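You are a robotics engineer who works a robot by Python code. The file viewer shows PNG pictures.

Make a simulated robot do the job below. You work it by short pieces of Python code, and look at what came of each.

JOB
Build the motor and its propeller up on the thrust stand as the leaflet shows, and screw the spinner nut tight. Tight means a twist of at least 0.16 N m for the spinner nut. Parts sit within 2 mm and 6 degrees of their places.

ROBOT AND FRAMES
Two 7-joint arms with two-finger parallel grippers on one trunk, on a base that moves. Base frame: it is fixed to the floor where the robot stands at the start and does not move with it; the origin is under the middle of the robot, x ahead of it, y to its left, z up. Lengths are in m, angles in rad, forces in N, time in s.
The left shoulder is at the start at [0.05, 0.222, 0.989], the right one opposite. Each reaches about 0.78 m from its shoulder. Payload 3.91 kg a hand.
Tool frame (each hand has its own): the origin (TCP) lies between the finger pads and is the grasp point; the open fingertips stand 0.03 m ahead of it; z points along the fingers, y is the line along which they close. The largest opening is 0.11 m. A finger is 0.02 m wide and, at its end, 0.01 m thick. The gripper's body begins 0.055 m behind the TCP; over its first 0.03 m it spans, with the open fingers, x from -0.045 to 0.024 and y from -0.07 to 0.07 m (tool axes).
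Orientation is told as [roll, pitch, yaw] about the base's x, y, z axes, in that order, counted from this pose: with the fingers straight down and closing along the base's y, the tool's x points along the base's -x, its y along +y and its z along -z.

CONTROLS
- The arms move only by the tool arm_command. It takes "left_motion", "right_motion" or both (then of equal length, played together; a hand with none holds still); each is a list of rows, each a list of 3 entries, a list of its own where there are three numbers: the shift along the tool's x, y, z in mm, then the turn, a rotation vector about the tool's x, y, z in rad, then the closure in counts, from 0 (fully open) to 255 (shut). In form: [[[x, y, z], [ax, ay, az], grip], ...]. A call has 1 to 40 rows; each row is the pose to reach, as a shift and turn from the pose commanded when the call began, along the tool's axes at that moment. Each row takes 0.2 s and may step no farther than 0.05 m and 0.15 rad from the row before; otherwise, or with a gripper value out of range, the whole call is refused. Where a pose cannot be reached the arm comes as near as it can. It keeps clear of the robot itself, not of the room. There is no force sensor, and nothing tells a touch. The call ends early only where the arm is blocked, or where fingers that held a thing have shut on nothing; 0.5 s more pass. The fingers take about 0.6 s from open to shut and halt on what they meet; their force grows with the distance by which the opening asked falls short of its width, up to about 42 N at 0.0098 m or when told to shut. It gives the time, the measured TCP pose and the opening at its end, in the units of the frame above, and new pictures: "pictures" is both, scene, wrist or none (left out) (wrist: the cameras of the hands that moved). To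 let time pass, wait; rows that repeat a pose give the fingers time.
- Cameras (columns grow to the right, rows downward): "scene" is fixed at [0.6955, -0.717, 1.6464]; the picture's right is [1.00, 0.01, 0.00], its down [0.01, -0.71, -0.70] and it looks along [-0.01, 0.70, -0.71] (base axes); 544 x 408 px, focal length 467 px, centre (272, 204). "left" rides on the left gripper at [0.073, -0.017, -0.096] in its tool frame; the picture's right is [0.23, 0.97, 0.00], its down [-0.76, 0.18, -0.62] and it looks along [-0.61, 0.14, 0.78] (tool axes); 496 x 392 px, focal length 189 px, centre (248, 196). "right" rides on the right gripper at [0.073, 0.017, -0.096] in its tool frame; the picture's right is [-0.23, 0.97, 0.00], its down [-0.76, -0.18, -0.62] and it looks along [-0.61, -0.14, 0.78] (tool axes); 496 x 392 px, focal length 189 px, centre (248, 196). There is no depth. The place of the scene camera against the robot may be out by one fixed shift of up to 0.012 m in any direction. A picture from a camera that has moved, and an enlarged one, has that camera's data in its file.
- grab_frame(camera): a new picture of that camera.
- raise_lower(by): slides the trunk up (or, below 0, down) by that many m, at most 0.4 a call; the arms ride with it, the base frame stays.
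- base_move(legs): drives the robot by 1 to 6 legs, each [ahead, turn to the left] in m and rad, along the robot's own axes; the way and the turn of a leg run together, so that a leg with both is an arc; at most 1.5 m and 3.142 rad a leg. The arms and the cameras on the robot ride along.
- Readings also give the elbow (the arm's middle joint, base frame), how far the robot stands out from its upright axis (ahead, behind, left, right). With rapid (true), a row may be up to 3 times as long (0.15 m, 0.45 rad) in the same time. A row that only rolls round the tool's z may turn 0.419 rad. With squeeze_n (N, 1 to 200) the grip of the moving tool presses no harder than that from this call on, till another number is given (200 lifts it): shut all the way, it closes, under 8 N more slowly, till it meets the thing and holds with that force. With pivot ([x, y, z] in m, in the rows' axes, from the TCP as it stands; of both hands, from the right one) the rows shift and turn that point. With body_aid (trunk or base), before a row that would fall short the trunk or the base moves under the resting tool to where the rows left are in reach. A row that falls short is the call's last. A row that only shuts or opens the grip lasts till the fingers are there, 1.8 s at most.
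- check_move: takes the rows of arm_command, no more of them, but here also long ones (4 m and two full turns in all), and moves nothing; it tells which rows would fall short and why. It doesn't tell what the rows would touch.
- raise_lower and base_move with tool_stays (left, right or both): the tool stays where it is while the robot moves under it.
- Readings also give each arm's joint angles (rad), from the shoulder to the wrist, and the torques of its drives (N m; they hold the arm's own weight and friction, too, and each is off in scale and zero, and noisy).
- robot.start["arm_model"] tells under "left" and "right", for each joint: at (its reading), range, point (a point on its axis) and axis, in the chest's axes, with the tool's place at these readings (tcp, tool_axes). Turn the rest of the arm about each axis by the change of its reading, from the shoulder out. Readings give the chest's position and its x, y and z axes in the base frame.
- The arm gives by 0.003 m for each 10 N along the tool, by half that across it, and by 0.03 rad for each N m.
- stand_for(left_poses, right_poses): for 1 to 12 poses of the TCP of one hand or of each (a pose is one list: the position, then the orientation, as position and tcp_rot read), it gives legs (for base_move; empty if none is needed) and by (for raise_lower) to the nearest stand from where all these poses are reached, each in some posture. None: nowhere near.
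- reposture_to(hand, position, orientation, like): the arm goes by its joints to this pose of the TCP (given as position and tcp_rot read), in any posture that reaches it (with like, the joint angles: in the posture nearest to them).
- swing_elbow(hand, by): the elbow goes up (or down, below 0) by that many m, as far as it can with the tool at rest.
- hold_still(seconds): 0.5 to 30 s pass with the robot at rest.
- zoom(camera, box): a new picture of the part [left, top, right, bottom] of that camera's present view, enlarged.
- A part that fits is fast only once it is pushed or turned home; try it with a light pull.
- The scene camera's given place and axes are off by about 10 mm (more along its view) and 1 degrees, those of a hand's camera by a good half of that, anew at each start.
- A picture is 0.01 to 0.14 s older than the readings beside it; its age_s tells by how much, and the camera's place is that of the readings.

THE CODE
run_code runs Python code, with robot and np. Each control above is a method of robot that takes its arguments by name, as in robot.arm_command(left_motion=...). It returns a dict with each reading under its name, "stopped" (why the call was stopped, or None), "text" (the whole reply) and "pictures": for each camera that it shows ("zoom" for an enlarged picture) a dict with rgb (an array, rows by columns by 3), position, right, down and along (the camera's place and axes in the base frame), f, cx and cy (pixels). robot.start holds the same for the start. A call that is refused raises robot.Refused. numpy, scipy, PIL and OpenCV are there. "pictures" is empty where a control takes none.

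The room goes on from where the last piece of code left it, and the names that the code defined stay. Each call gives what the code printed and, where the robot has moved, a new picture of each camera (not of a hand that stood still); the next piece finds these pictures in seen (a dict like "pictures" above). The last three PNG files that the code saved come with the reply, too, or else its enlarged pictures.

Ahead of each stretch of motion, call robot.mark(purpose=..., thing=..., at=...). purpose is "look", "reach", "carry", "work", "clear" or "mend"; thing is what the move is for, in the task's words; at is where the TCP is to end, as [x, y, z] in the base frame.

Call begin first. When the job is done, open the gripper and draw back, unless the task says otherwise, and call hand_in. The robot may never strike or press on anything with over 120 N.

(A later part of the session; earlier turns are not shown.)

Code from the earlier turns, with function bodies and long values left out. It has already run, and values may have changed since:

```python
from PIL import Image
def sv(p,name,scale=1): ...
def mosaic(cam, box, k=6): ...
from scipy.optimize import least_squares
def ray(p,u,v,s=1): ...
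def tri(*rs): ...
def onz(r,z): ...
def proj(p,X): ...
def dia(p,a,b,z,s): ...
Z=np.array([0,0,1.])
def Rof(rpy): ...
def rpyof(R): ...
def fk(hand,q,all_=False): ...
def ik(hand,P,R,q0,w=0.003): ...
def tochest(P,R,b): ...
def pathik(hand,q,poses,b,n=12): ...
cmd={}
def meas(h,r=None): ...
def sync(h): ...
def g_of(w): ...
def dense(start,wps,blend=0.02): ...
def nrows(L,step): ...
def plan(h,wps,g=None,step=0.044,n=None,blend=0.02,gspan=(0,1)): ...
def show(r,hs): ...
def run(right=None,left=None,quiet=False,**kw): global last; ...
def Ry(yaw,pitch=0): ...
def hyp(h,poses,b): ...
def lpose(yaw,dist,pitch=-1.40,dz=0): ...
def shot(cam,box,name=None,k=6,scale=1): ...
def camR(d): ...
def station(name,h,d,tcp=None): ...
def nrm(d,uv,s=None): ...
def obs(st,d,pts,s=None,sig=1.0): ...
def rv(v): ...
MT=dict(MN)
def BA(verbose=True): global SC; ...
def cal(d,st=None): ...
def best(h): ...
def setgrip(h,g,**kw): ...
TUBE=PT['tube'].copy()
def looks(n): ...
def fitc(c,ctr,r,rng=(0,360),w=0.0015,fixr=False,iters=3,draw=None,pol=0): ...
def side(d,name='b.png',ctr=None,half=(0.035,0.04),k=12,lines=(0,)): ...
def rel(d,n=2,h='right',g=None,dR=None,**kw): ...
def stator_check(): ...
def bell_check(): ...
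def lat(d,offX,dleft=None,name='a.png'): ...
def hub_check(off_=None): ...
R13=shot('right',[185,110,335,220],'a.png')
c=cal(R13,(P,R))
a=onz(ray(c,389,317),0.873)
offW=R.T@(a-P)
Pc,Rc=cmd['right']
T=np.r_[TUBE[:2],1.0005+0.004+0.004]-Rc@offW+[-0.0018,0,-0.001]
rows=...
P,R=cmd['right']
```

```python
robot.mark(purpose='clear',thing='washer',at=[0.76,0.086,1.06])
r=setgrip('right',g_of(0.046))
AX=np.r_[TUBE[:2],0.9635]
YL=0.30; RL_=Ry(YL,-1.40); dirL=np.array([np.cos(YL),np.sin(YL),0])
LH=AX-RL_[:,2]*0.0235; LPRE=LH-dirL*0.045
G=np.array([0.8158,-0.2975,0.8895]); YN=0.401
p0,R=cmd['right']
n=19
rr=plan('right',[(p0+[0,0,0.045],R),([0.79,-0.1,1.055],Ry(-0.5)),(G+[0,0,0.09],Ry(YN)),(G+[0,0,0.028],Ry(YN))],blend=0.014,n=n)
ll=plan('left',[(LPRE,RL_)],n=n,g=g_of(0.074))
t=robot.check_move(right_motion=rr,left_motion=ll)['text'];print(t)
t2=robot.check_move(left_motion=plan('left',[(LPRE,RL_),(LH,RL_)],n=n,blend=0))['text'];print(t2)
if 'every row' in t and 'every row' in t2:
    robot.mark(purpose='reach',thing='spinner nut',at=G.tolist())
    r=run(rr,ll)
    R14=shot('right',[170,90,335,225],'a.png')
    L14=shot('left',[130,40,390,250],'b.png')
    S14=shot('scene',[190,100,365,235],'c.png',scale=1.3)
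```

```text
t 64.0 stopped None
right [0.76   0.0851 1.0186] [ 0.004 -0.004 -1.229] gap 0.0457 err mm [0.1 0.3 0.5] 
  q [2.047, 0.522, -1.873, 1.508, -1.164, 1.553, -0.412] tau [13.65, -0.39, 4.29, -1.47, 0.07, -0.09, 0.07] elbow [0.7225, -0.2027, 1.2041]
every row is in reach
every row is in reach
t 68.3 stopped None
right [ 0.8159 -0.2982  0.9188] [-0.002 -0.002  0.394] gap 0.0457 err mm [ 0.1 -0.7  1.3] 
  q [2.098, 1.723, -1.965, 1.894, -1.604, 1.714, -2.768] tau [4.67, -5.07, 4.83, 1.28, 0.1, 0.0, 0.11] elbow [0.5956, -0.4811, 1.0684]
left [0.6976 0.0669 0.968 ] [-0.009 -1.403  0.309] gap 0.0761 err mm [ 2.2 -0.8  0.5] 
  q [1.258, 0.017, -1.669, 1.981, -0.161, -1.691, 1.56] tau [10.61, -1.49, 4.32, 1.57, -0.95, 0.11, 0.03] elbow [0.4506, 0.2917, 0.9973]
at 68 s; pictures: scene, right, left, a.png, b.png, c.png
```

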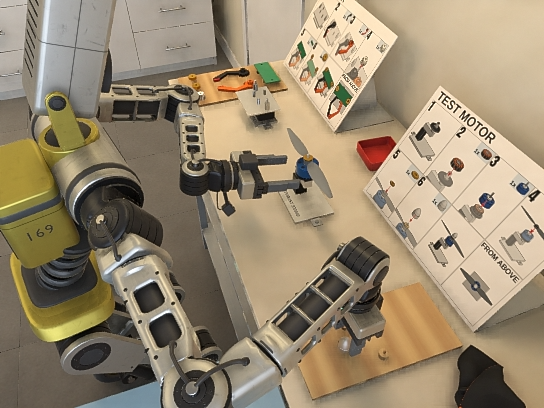

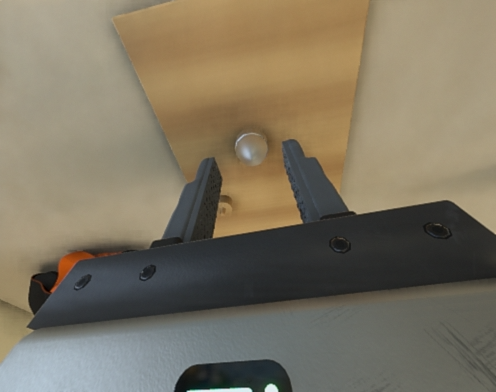

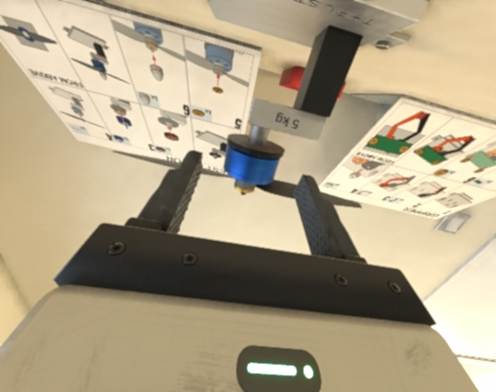

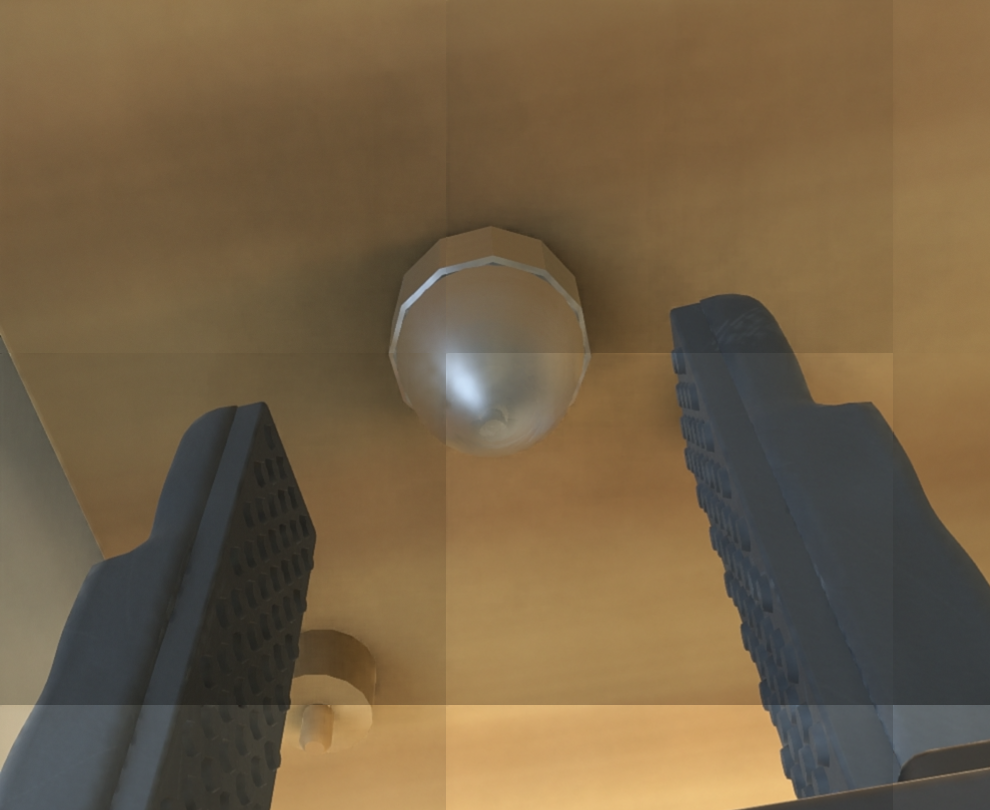

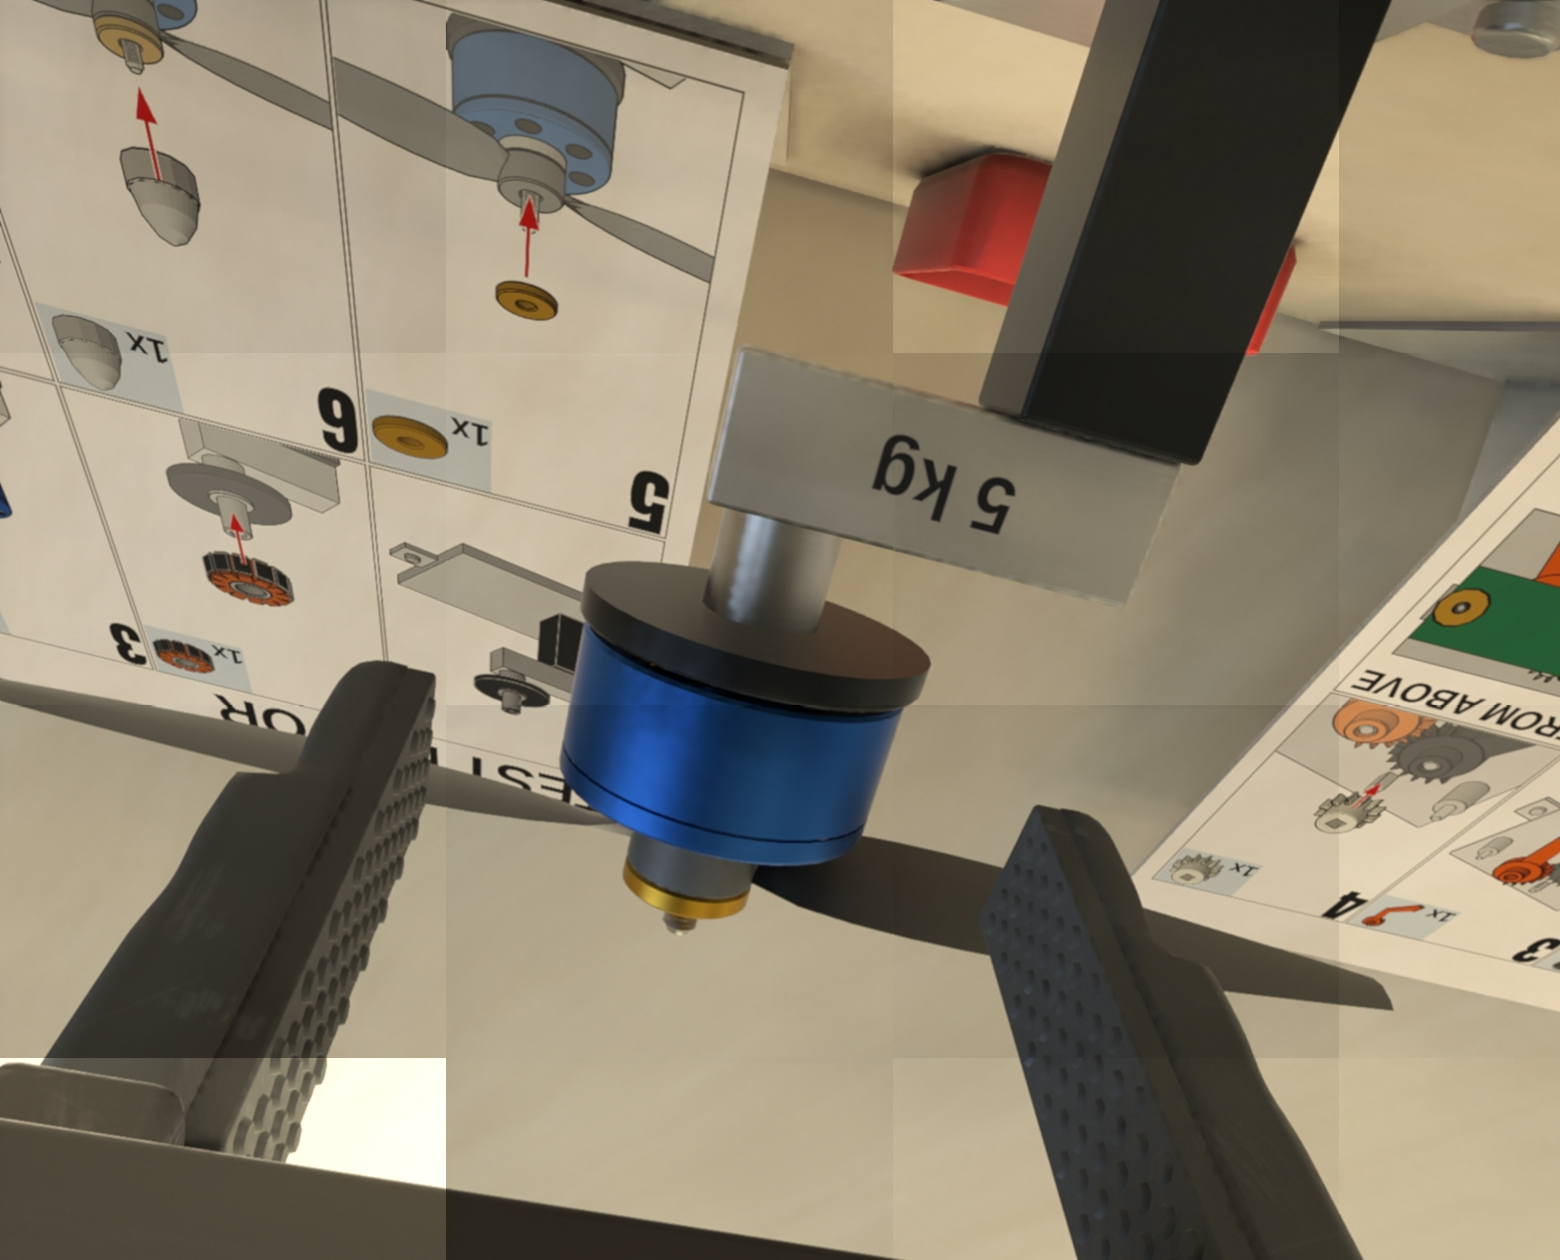

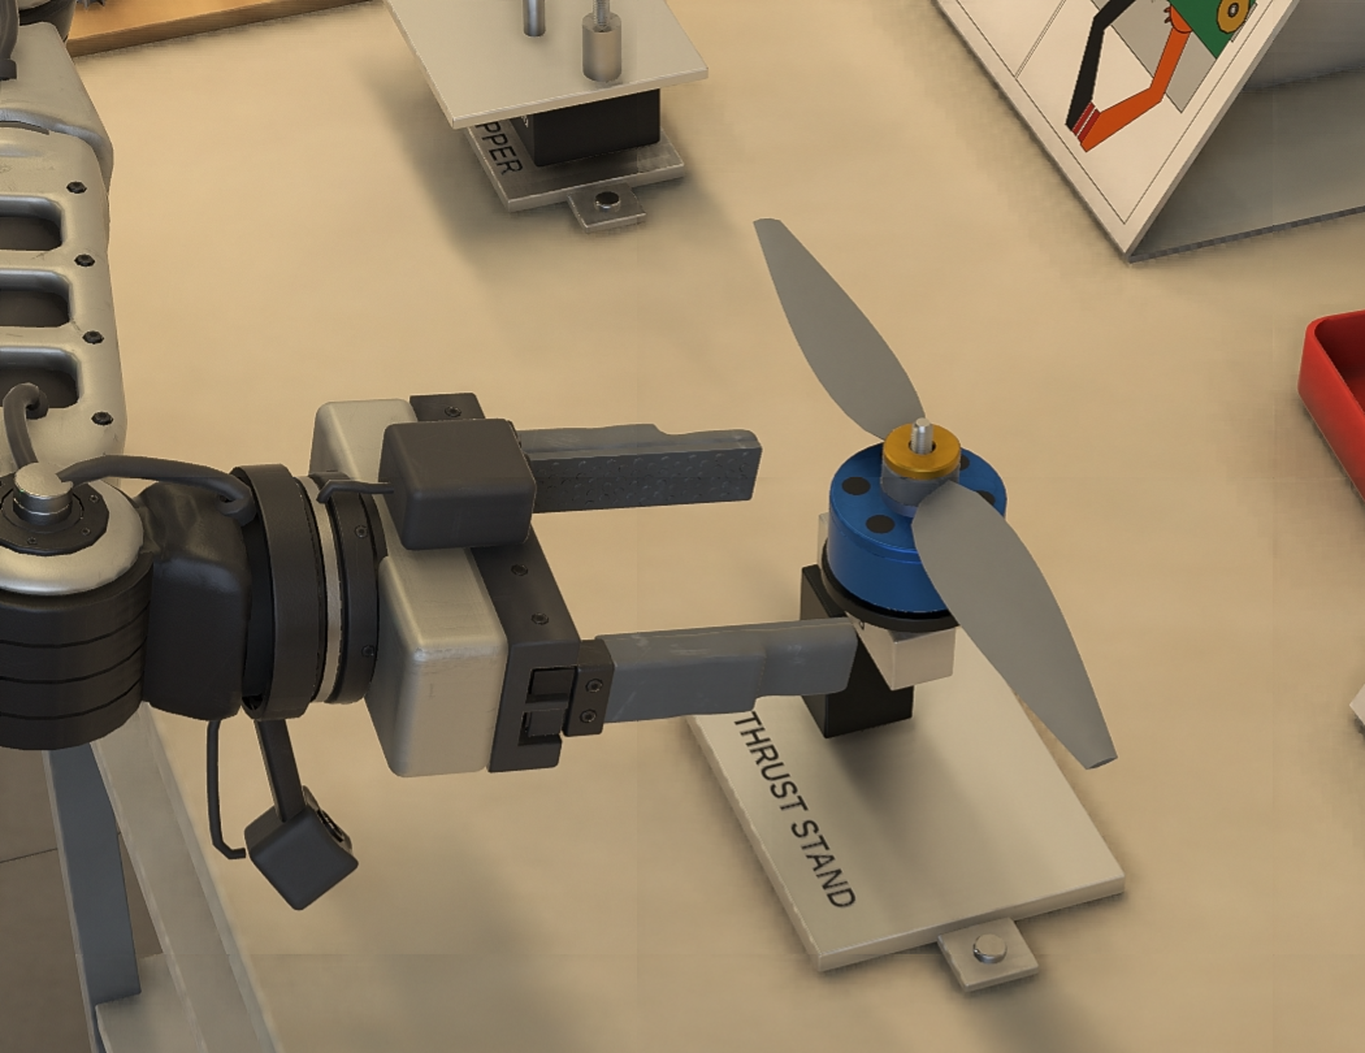

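```python
P,R=best('right'); c=cal(R14,(P,R))
bot=[(405,274),(440,238),(491,225),(542,240),(576,278)]; top=[(389,355),(401,306),(440,268),(491,256),(544,271),(580,310),(591,357)]
def fitpoly(X):
    s=least_squares(lambda p:np.linalg.norm(X[:,:2]-p[:2],axis=1)-p[2],np.r_[X[:,:2].mean(0),0.014]);d=X[:,:2]-s.x[:2]
    return s.x,np.degrees(np.angle(np.exp(12j*np.arctan2(d[:,1],d[:,0])).mean())/12)
print(fitpoly(np.array([onz(ray(c,*v),0.8575) for v in bot])))
NF=fitpoly(np.array([onz(ray(c,*v),0.8685) for v in top]));print(NF,P,cmd['right'][0])
PL,RL2=best('left'); cl=cal(L14,(PL,RL2)); dr=L14['rgb'].copy()
b=fitc(cl,np.r_[TUBE[:2],0.944],0.027,rng=[(-75,-15),(50,110)],draw=dr,w=0.003);print('disc from left',b,'in tool',RL2.T@(b[0]+[0,0,0.0195]-PL),'nominal',RL2.T@(AX-PL))
cs=cal(S14)
def onplane(r,P,n): o,d=r; return o+d*((P-o)@n)/(d@n)
for uv in [(522,451),(397,456)]:
    X=onplane(ray(cs,*uv,1.3),PL,RL2[:,1]);print('box top',RL2.T@(X-PL),X[2],np.linalg.norm((X+0.045*dirL-AX)[:2]))
X=onplane(ray(cs,298,910,1.3),PL-0.032*RL2[:,1],RL2[:,1]);print('cam bottom',RL2.T@(X-PL),X)
for uv in [(762,447),(753,499)]:
    X=onplane(ray(cs,*uv,1.3),PL+0.038*RL2[:,1],RL2[:,1]);print('tip',RL2.T@(X-PL),X)
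side(L14,ctr=np.r_[TUBE[:2],0.98],half=(0.05,0.04));
```

```text
(array([ 0.8154, -0.2968,  0.0134]), np.float64(8.089057887805945))
(array([ 0.8156, -0.2969,  0.0134]), np.float64(8.274060524563145)) [ 0.816  -0.2983  0.9187] [ 0.8158 -0.2975  0.9175]
disc from left (array([0.7624, 0.0893, 0.944 ]), np.float64(0.0254), 0.00052) in tool [-0.0072  0.0023  0.0684] nominal [-0.0069  0.0015  0.0663]
box top [-0.042  -0.     -0.0584] 1.0189685258736674 0.07202586657634671
box top [-0.0427 -0.     -0.0936] 1.0255862843459025 0.10665763971672143
cam bottom [ 0.0942 -0.032  -0.1153] [ 0.5831 -0.002   0.8943]
tip [-0.0084  0.038   0.0304] [0.7162 0.1124 0.9709]
tip [0.011  0.038  0.0312] [0.7138 0.1116 0.9517]
side: right dir [ 0.4119 -0.9112  0.    ] dist 0.17521581081470802 cam z 0.9091179467249084
at 68 s; pictures: b.png
```

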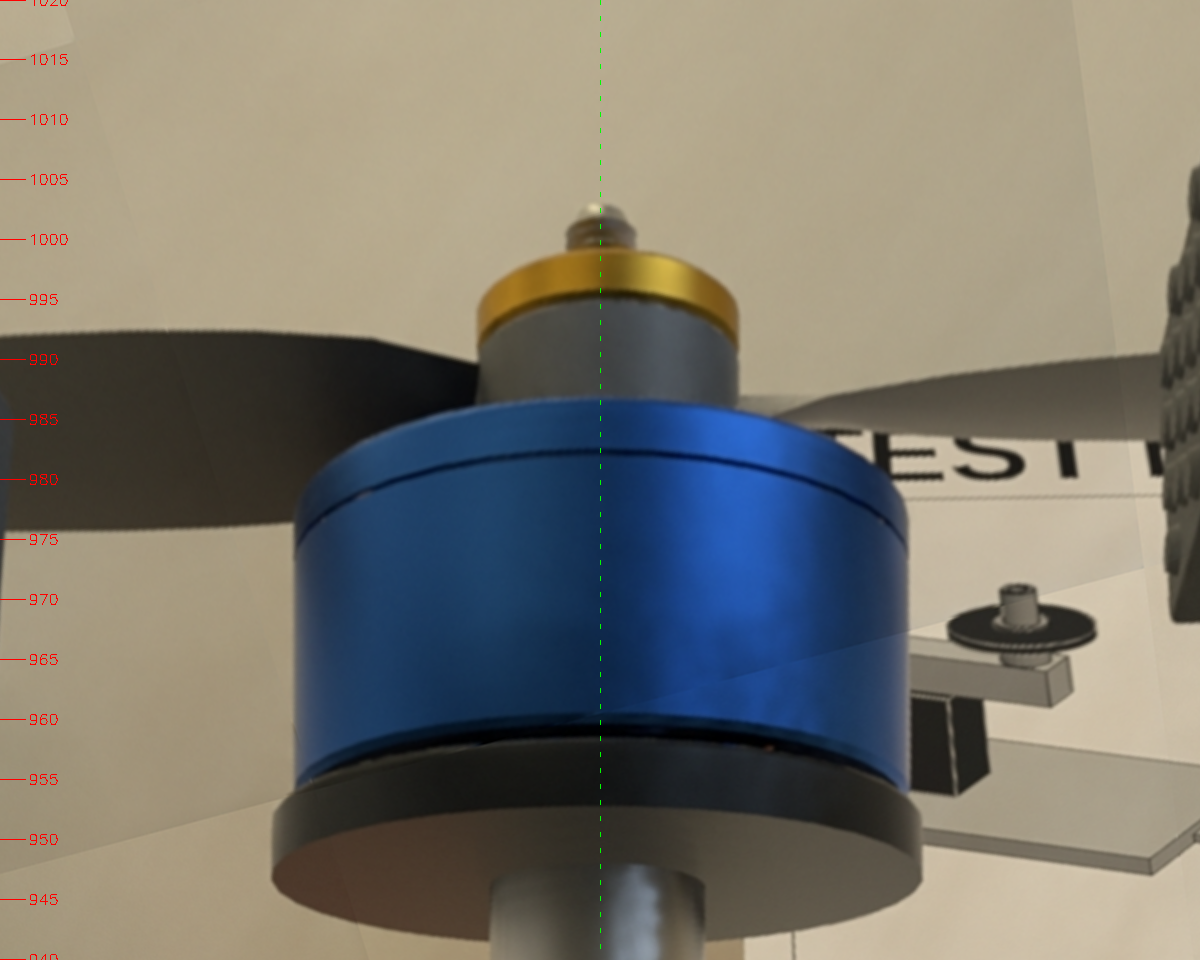

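```python
G=np.array([0.8160,-0.2964,0.8885]); YN=0.408
rr=plan('right',[(G,Ry(YN))],n=6)
ll=plan('left',[(LH+[-0.0012,0.0008,0.0002],RL_)],n=6)
r=run(rr,ll)
R15=shot('right',[170,100,335,225],'a.png')
L15=shot('left',[150,90,360,260]); side(L15,ctr=np.r_[TUBE[:2],0.98],half=(0.055,0.045));
S15=shot('scene',[255,120,345,215],'c.png',scale=2)
print(best('left')[0],LH,best('right')[0])
```

```text
t 69.9 stopped None
right [ 0.8141 -0.2972  0.8891] [-0.002 -0.002  0.403] gap 0.0457 err mm [-1.9 -0.8  0.6] 
  q [2.044, 1.73, -2.016, 1.902, -1.634, 1.614, -2.773] tau [4.5, -5.12, 4.72, 1.05, 0.12, -0.06, 0.08] elbow [0.5912, -0.484, 1.0688]
left [0.7379 0.0806 0.9658] [-0.01  -1.401  0.307] gap 0.0761 err mm [ 0.7 -1.2 -1.9] 
  q [1.281, 0.016, -1.642, 1.838, -0.131, -1.546, 1.564] tau [11.56, -1.39, 5.15, 1.48, -0.99, -0.05, 0.02] elbow [0.4517, 0.2934, 1.0028]
side: right dir [ 0.4402 -0.8979  0.    ] dist 0.13301846673350648 cam z 0.9079294846782401
[0.7377 0.0804 0.9666] [0.7384 0.081  0.9675] [ 0.8146 -0.2973  0.8889]
at 70 s; pictures: scene, right, left, a.png, b.png, c.png
```

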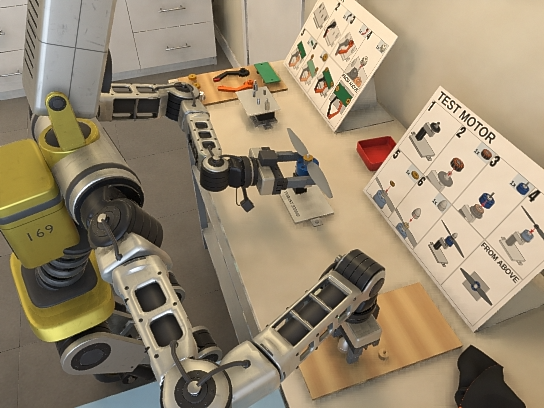

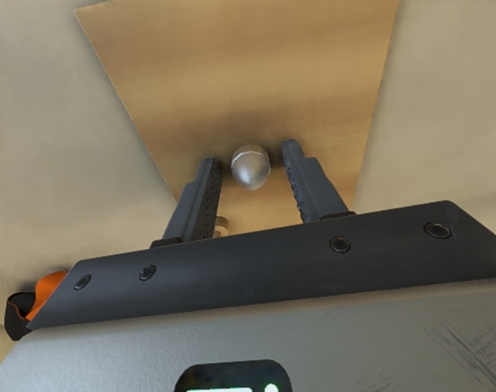

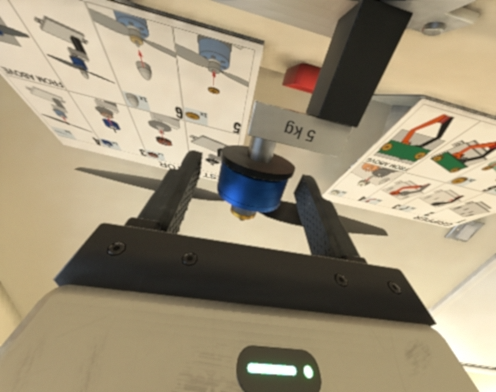

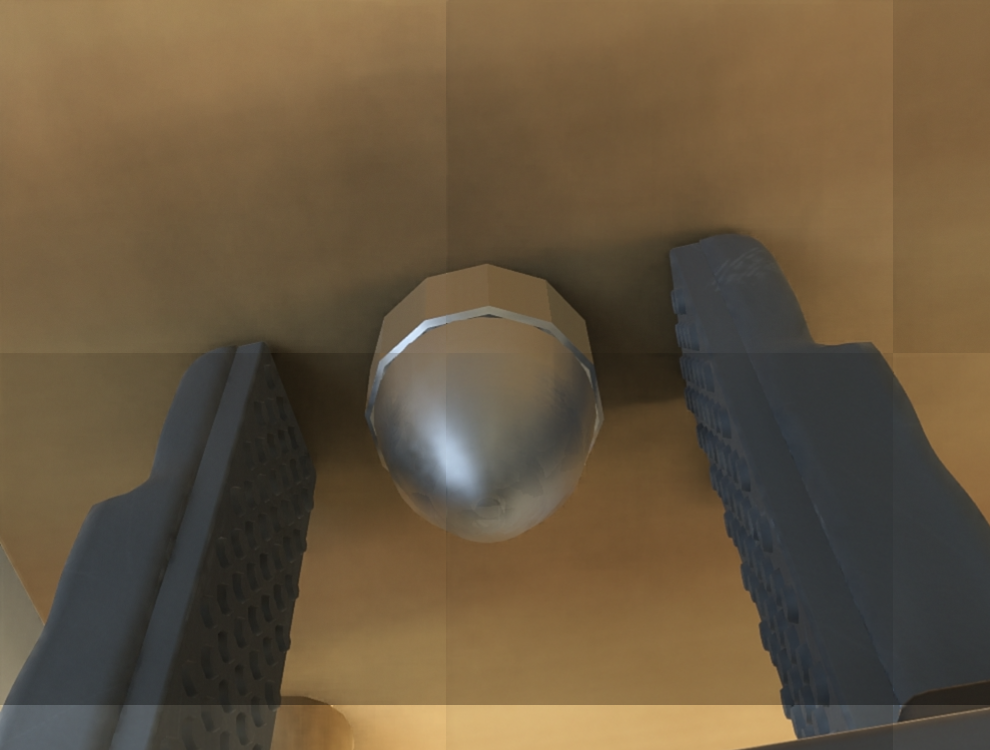

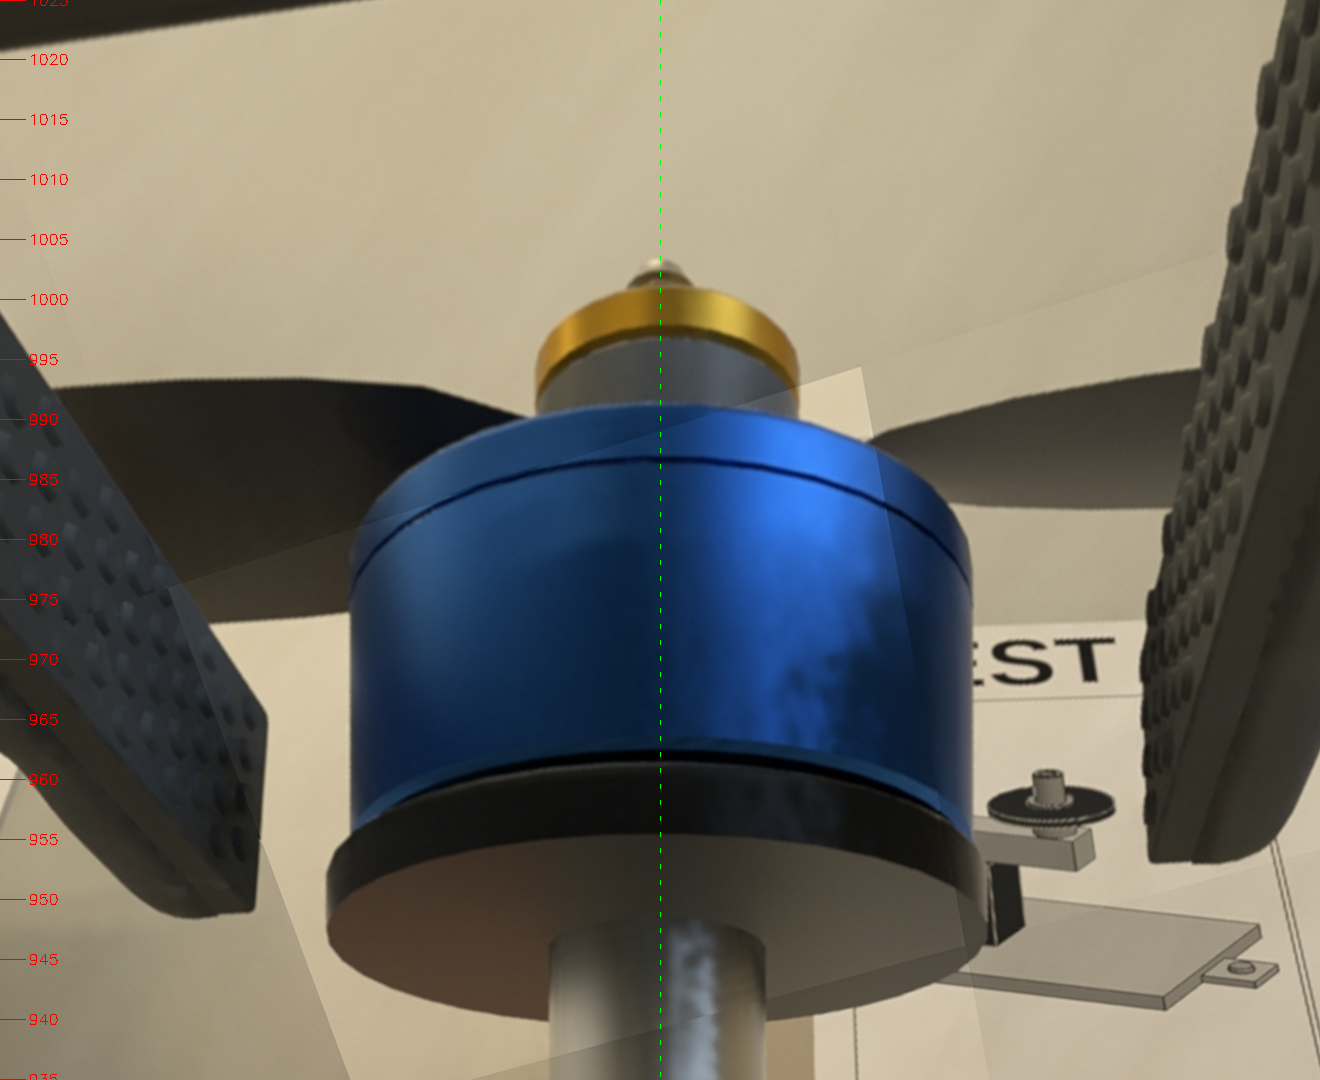

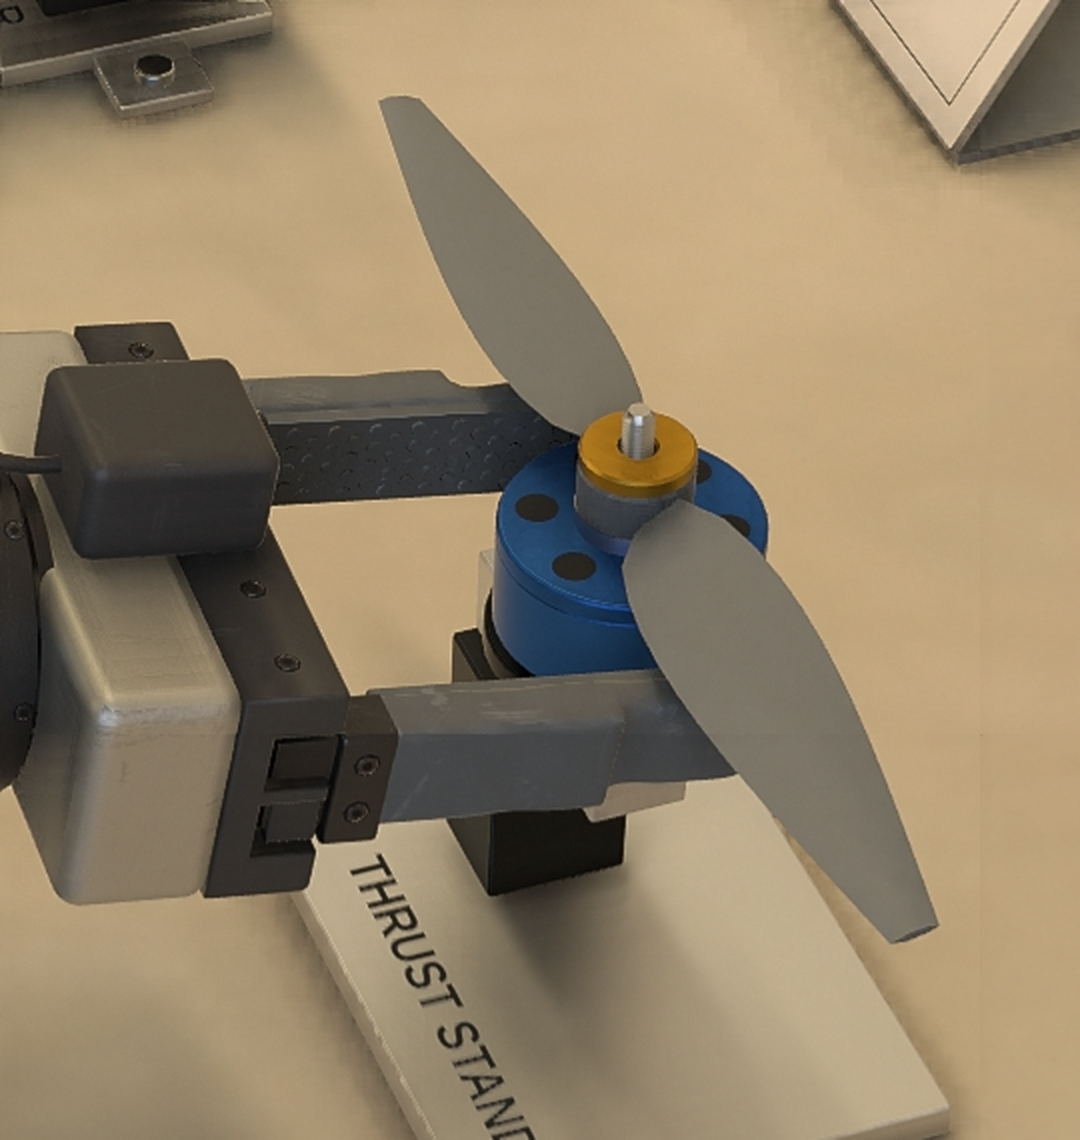

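```python
r=setgrip('right',255,squeeze_n=30)
R16=shot('right',[215,135,298,200],'a.png',scale=2)
P,R=best('right'); print(P)
PL,RL2=best('left'); cl=cal(L15,(PL,RL2)); dr=L15['rgb'].copy()
b=fitc(cl,np.r_[TUBE[:2],0.944],0.027,rng=[(-70,-5),(55,115)],draw=dr,w=0.003,fixr=True);print('disc from left',b,'in tool',RL2.T@(b[0]+[0,0,0.0195]-PL))
Image.fromarray(dr).save('b.png')
```

```text
t 70.8 stopped None
right [ 0.8141 -0.2971  0.8892] [-0.002 -0.004  0.403] gap 0.0255 err mm [-1.9 -0.7  0.7] 
  q [2.044, 1.73, -2.014, 1.902, -1.634, 1.614, -2.773] tau [4.5, -4.98, 4.62, 1.05, 0.07, -0.05, 0.08] elbow [0.5912, -0.484, 1.0688]
[ 0.8145 -0.2972  0.889 ]
disc from left (array([0.7622, 0.0847, 0.944 ]), 0.027, 0.00053) in tool [-0.0012 -0.0029  0.0253]
at 71 s; pictures: scene, right, a.png, b.png
```

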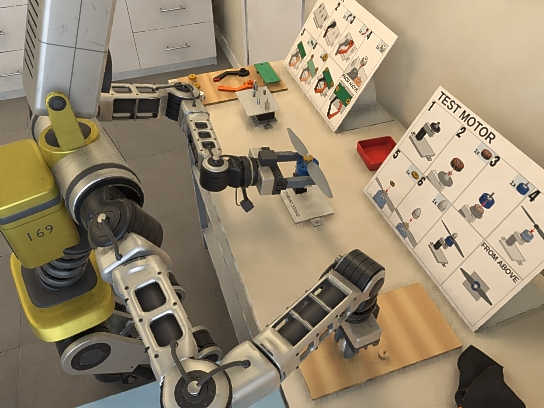

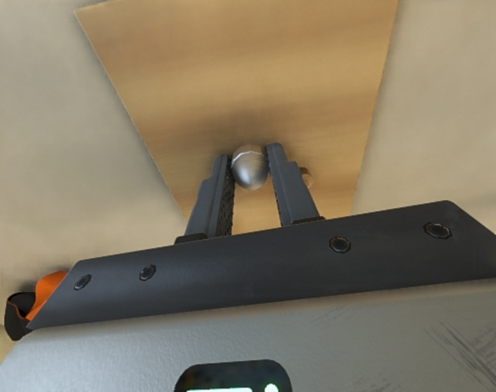

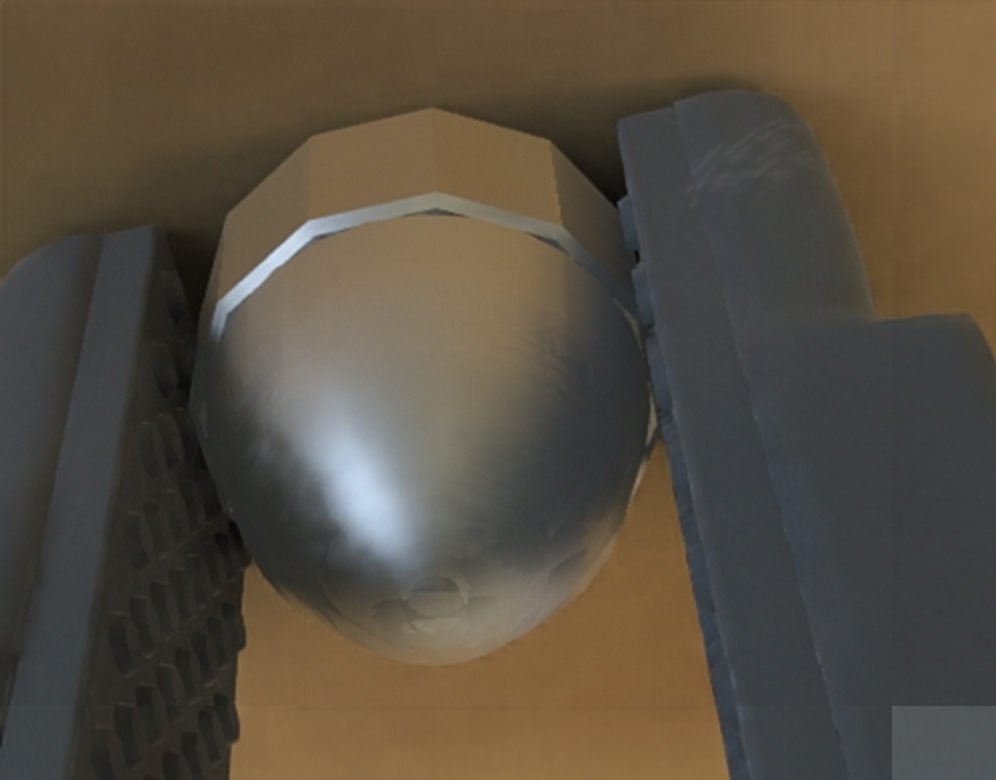

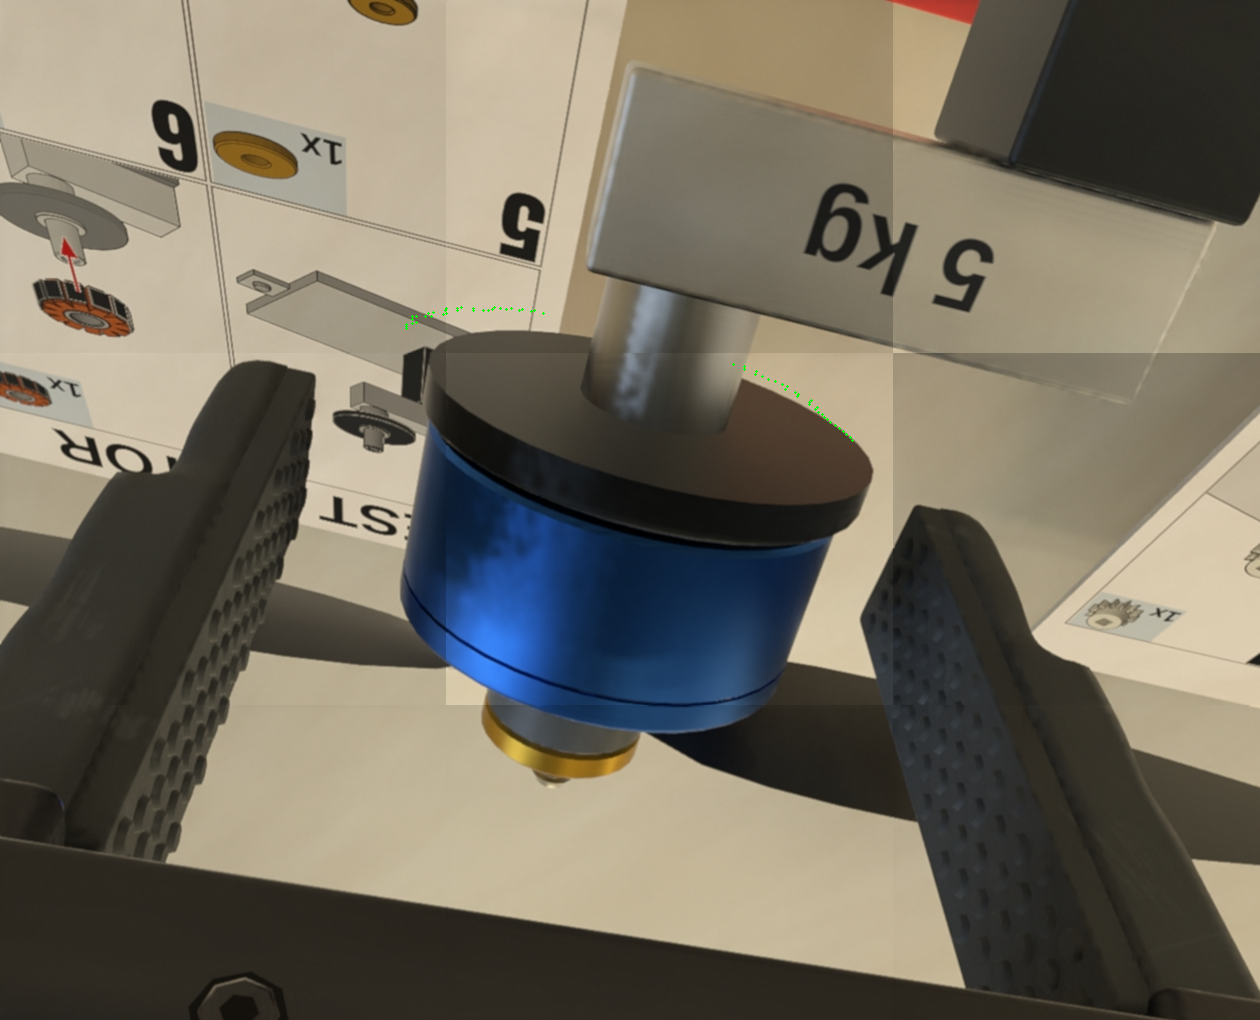

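```python
def tool_pt(h,d,uv,z):
    dd=MT[h][1]@np.r_[nrm(d,uv),1]; return MT[h][0]+dd*(z-MT[h][0][2])/dd[2]
print('left tips',tool_pt('left',L15,(315,373),0.03),tool_pt('left',L15,(918,506),0.03),'axis in tool',RL2.T@(AX-PL))
c=cal(R16,(P,R))
f1=fitpoly(np.array([onz(ray(c,*v,2),0.8575) for v in [(226,214),(312,135),(432,107),(549,139)]]))
f2=fitpoly(np.array([onz(ray(c,*v,2),0.8685) for v in [(190,410),(217,305),(309,220),(437,192),(560,226)]]))
print(f1,f2)
offN=R.T@(np.r_[(f1[0][:2]+f2[0][:2])/2,0.857]-P); upN=R.T@Z; print('nut bottom in hand',offN,upN)
Pc,Rc=cmd['right']; Y0=1.20; Rt=Ry(Y0)
T=np.r_[TUBE[:2],1.0005+0.005]-Rt@offN+[-0.0005,-0.0012,0]
robot.mark(purpose='carry',thing='spinner nut',at=(T-[0,0,0.007]).tolist())
rr=plan('right',[(Pc+[0,0,0.09],Rc),([0.80,-0.13,1.065],Ry(0.72)),(T+[0.002,-0.012,0.028],Rt),(T,Rt)],blend=0.018,step=0.042)
ll=plan('left',[(cmd['left'][0]+[0.0005,0.0005,0.0012],RL_)],n=len(rr))
t=robot.check_move(right_motion=rr,left_motion=ll)['text'];print(t)
if 'every row' in t:
    r=run(rr,ll)
    R17=shot('right',[170,50,335,225],'a.png')
    L17=shot('left',[150,90,360,260]); side(L17,ctr=np.r_[TUBE[:2],0.985],half=(0.05,0.045));
    print(r['text'])
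```

```text
left tips [ 0.0097 -0.0395  0.03  ] [0.0094 0.0383 0.03  ] axis in tool [-0.0011  0.0006  0.0247]
(array([ 0.8156, -0.2969,  0.0137]), np.float64(8.447322438735394)) (array([ 0.8152, -0.2971,  0.0134]), np.float64(8.557543673397856))
nut bottom in hand [-0.0007 -0.0001  0.032 ] [-0.004 -0.001 -1.   ]
every row is in reach
t 74.2 stopped None
right [0.7617 0.0853 1.0382] [-0.005 -0.002  1.197] gap 0.0254 err mm [ 2.1 -0.7  0.7] 
  q [1.983, 0.531, -1.717, 1.477, -1.23, 1.669, -2.819] tau [13.33, -0.54, 4.55, -1.06, 0.09, -0.13, 0.1] elbow [0.7258, -0.199, 1.1923]
left [0.7376 0.0817 0.9671] [-0.012 -1.402  0.307] gap 0.0761 err mm [-0.1 -0.6 -1.8] 
  q [1.281, 0.023, -1.639, 1.843, -0.131, -1.545, 1.56] tau [11.08, -1.37, 4.74, 1.32, -0.95, 0.06, 0.05] elbow [0.4519, 0.2955, 1.0032]
side: right dir [ 0.4299 -0.9029  0.    ] dist 0.13225639752962345 cam z 0.9086746453704313
clock: 74.2
left_position: [0.7376, 0.0817, 0.9671]
left_tcp_rot: [-0.012, -1.402, 0.307]
left_finger_gap: 0.0761
left_joint angles: [1.281, 0.023, -1.639, 1.843, -0.131, -1.545, 1.56]
left_joint torques: [11.08, -1.37, 4.74, 1.32, -0.95, 0.06, 0.05]
left_elbow: [0.4519, 0.2955, 1.0032]
right_position: [0.7617, 0.0853, 1.0382]
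right_tcp_rot: [-0.005, -0.002, 1.197]
right_finger_gap: 0.0254
right_joint angles: [1.983, 0.531, -1.717, 1.477, -1.23, 1.669, -2.819]
right_joint torques: [13.33, -0.54, 4.55, -1.06, 0.09, -0.13, 0.1]
right_elbow: [0.7258, -0.199, 1.1923]
left joints allow a turn about the tool's z of: [2.793, -2.269]
right joints allow a turn about the tool's z of: [6.109, -0.175]
trunk travel left (down, up): [-0.331, 0.151]
robot x, y, heading: [0.2805, -0.0645, 0.586]
stands out: [0.533, 0.293, 0.293, 0.422]
chest position: [0.284, -0.0645, 1.0887]
chest axes: [[0.8349, 0.5503, -0.0001], [-0.5503, 0.8349, 0.0], [0.0, 0.0, 1.0]]
at 74 s; pictures: scene, right, a.png, b.png
```

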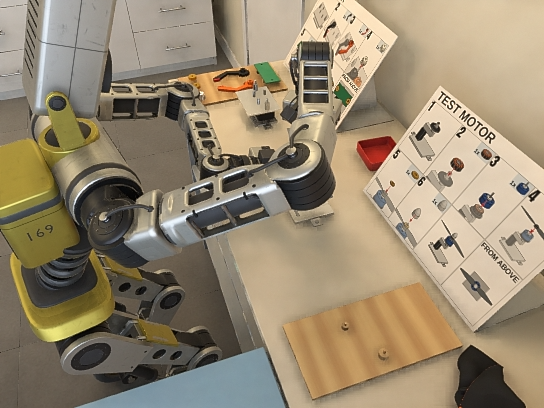

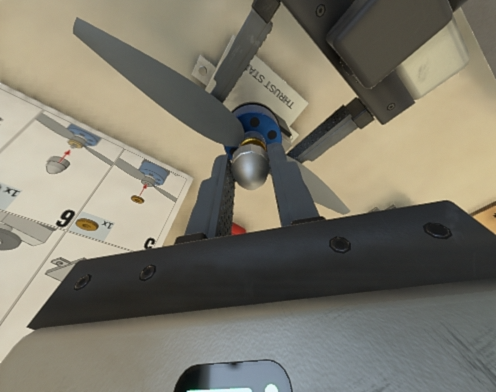

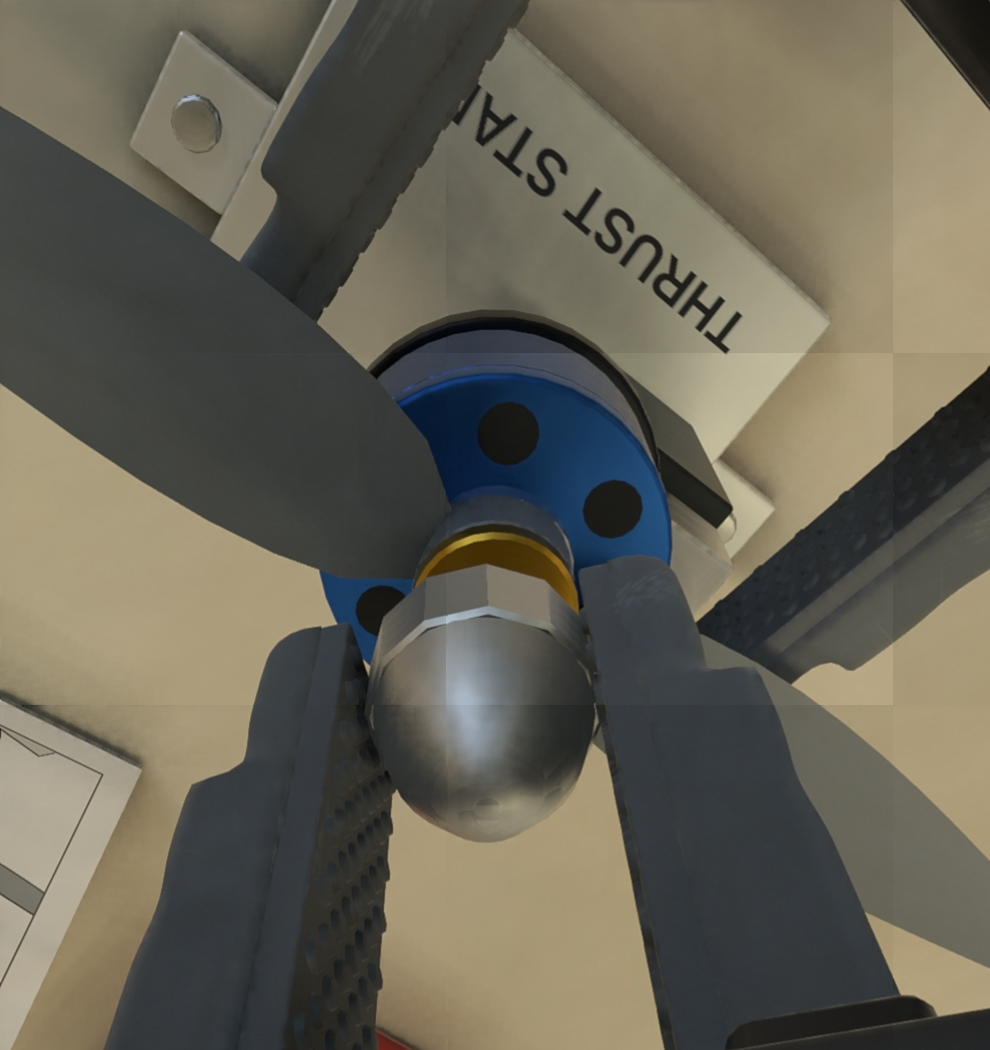

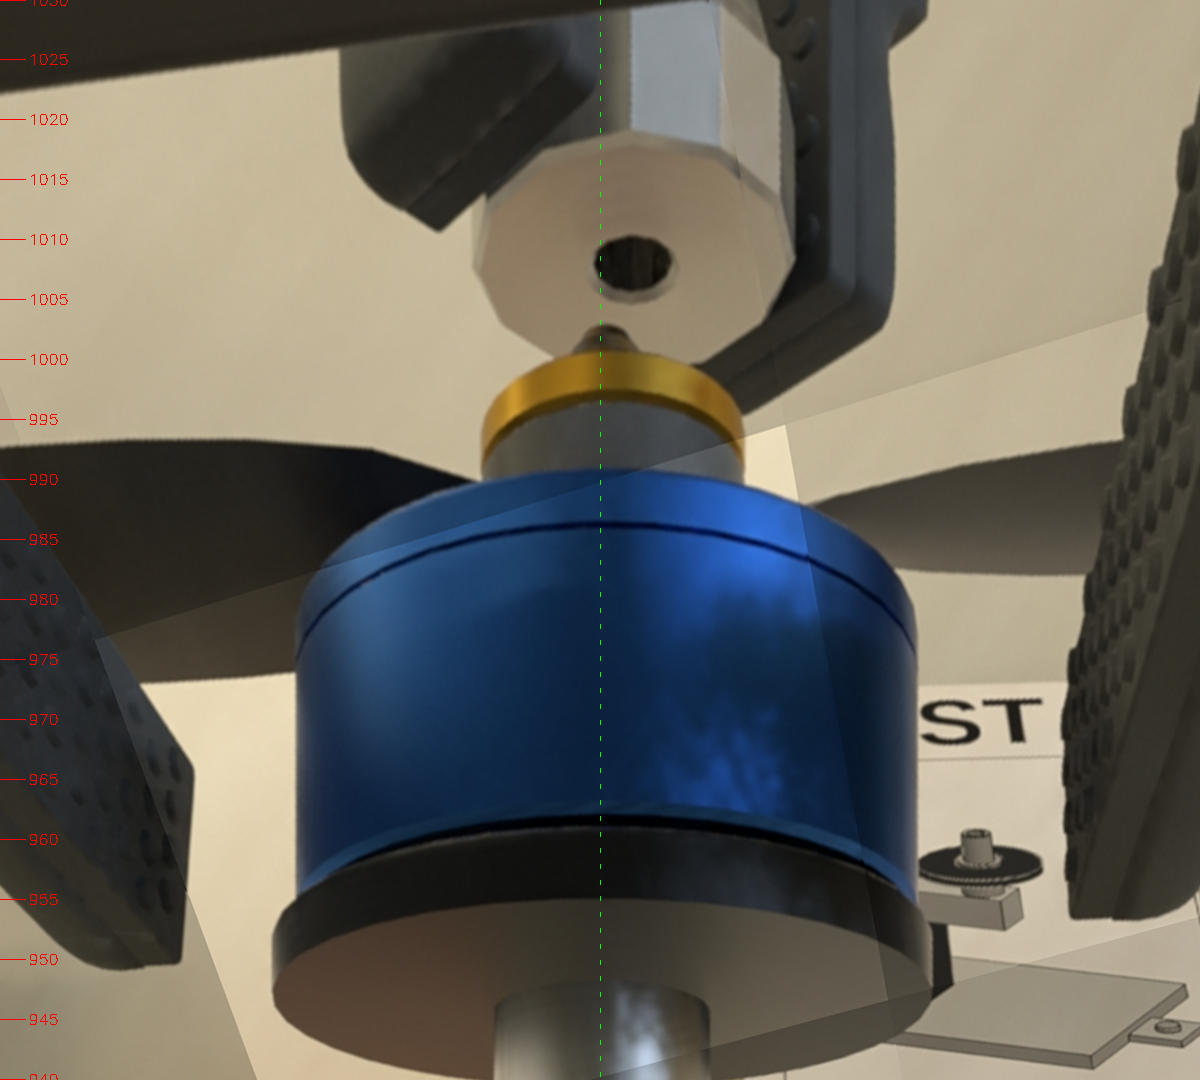

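```python
robot.mark(purpose='reach',thing='motor bell',at=LH.tolist())
r=setgrip('left',255,squeeze_n=18)
def nut_check(fit=True):
    d=shot('right',[170,50,335,225]); P,R=best('right'); c=cal(d,(P,R)); dr=d['rgb'].copy()
    if fit:
        dots=[]
        for a in (170,230):
            X=np.r_[TUBE[:2],0.9747]+0.018*np.array([np.cos(np.radians(a)),np.sin(np.radians(a)),0])
            dots.append(fitc(c,X,0.0042,w=0.002,draw=dr,pol=1)[0])
        m=(dots[0]+dots[1])/2; e=dots[1]-dots[0]; ctr=m+np.cross(Z,e)*0.866
        f=TUBE-c['position'];f[2]=0;f/=np.linalg.norm(f);n=np.cross(f,Z)
        H=P+R@offN; print('bell',ctr,'dot angle',np.degrees(np.arctan2(*(dots[1]-ctr)[1::-1]))%360,'nut',H,'offset',1000*(H-ctr),'lateral',1000*(H-ctr)@n,n,'up',R@upN)
    Image.fromarray(dr).save('a.png')
    side(shot('left',[195,130,315,250]),ctr=np.r_[TUBE[:2],0.985],half=(0.03,0.04),k=16); return d
d=nut_check()
```

```text
t 76.2 stopped None
left [0.7377 0.0817 0.9668] [-0.013 -1.401  0.308] gap 0.05 err mm [ 0.  -0.6 -2.1] 
  q [1.281, 0.023, -1.639, 1.843, -0.131, -1.543, 1.56] tau [11.74, -1.49, 4.72, 0.83, -0.91, 0.06, 0.02] elbow [0.4519, 0.2955, 1.0032]
bell [0.7599 0.0879 0.9747] dot angle 230.25917843730457 nut [0.7621 0.0858 1.0057] offset [ 2.2005 -2.1661 30.9792] lateral 2.9923155554379175 [ 0.8637 -0.504   0.    ] up [-0.002   0.0038  1.    ]
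side: right dir [ 0.4298 -0.9029  0.    ] dist 0.1322211427160358 cam z 0.9084307288025937
at 76 s; pictures: scene, left, a.png, b.png
```

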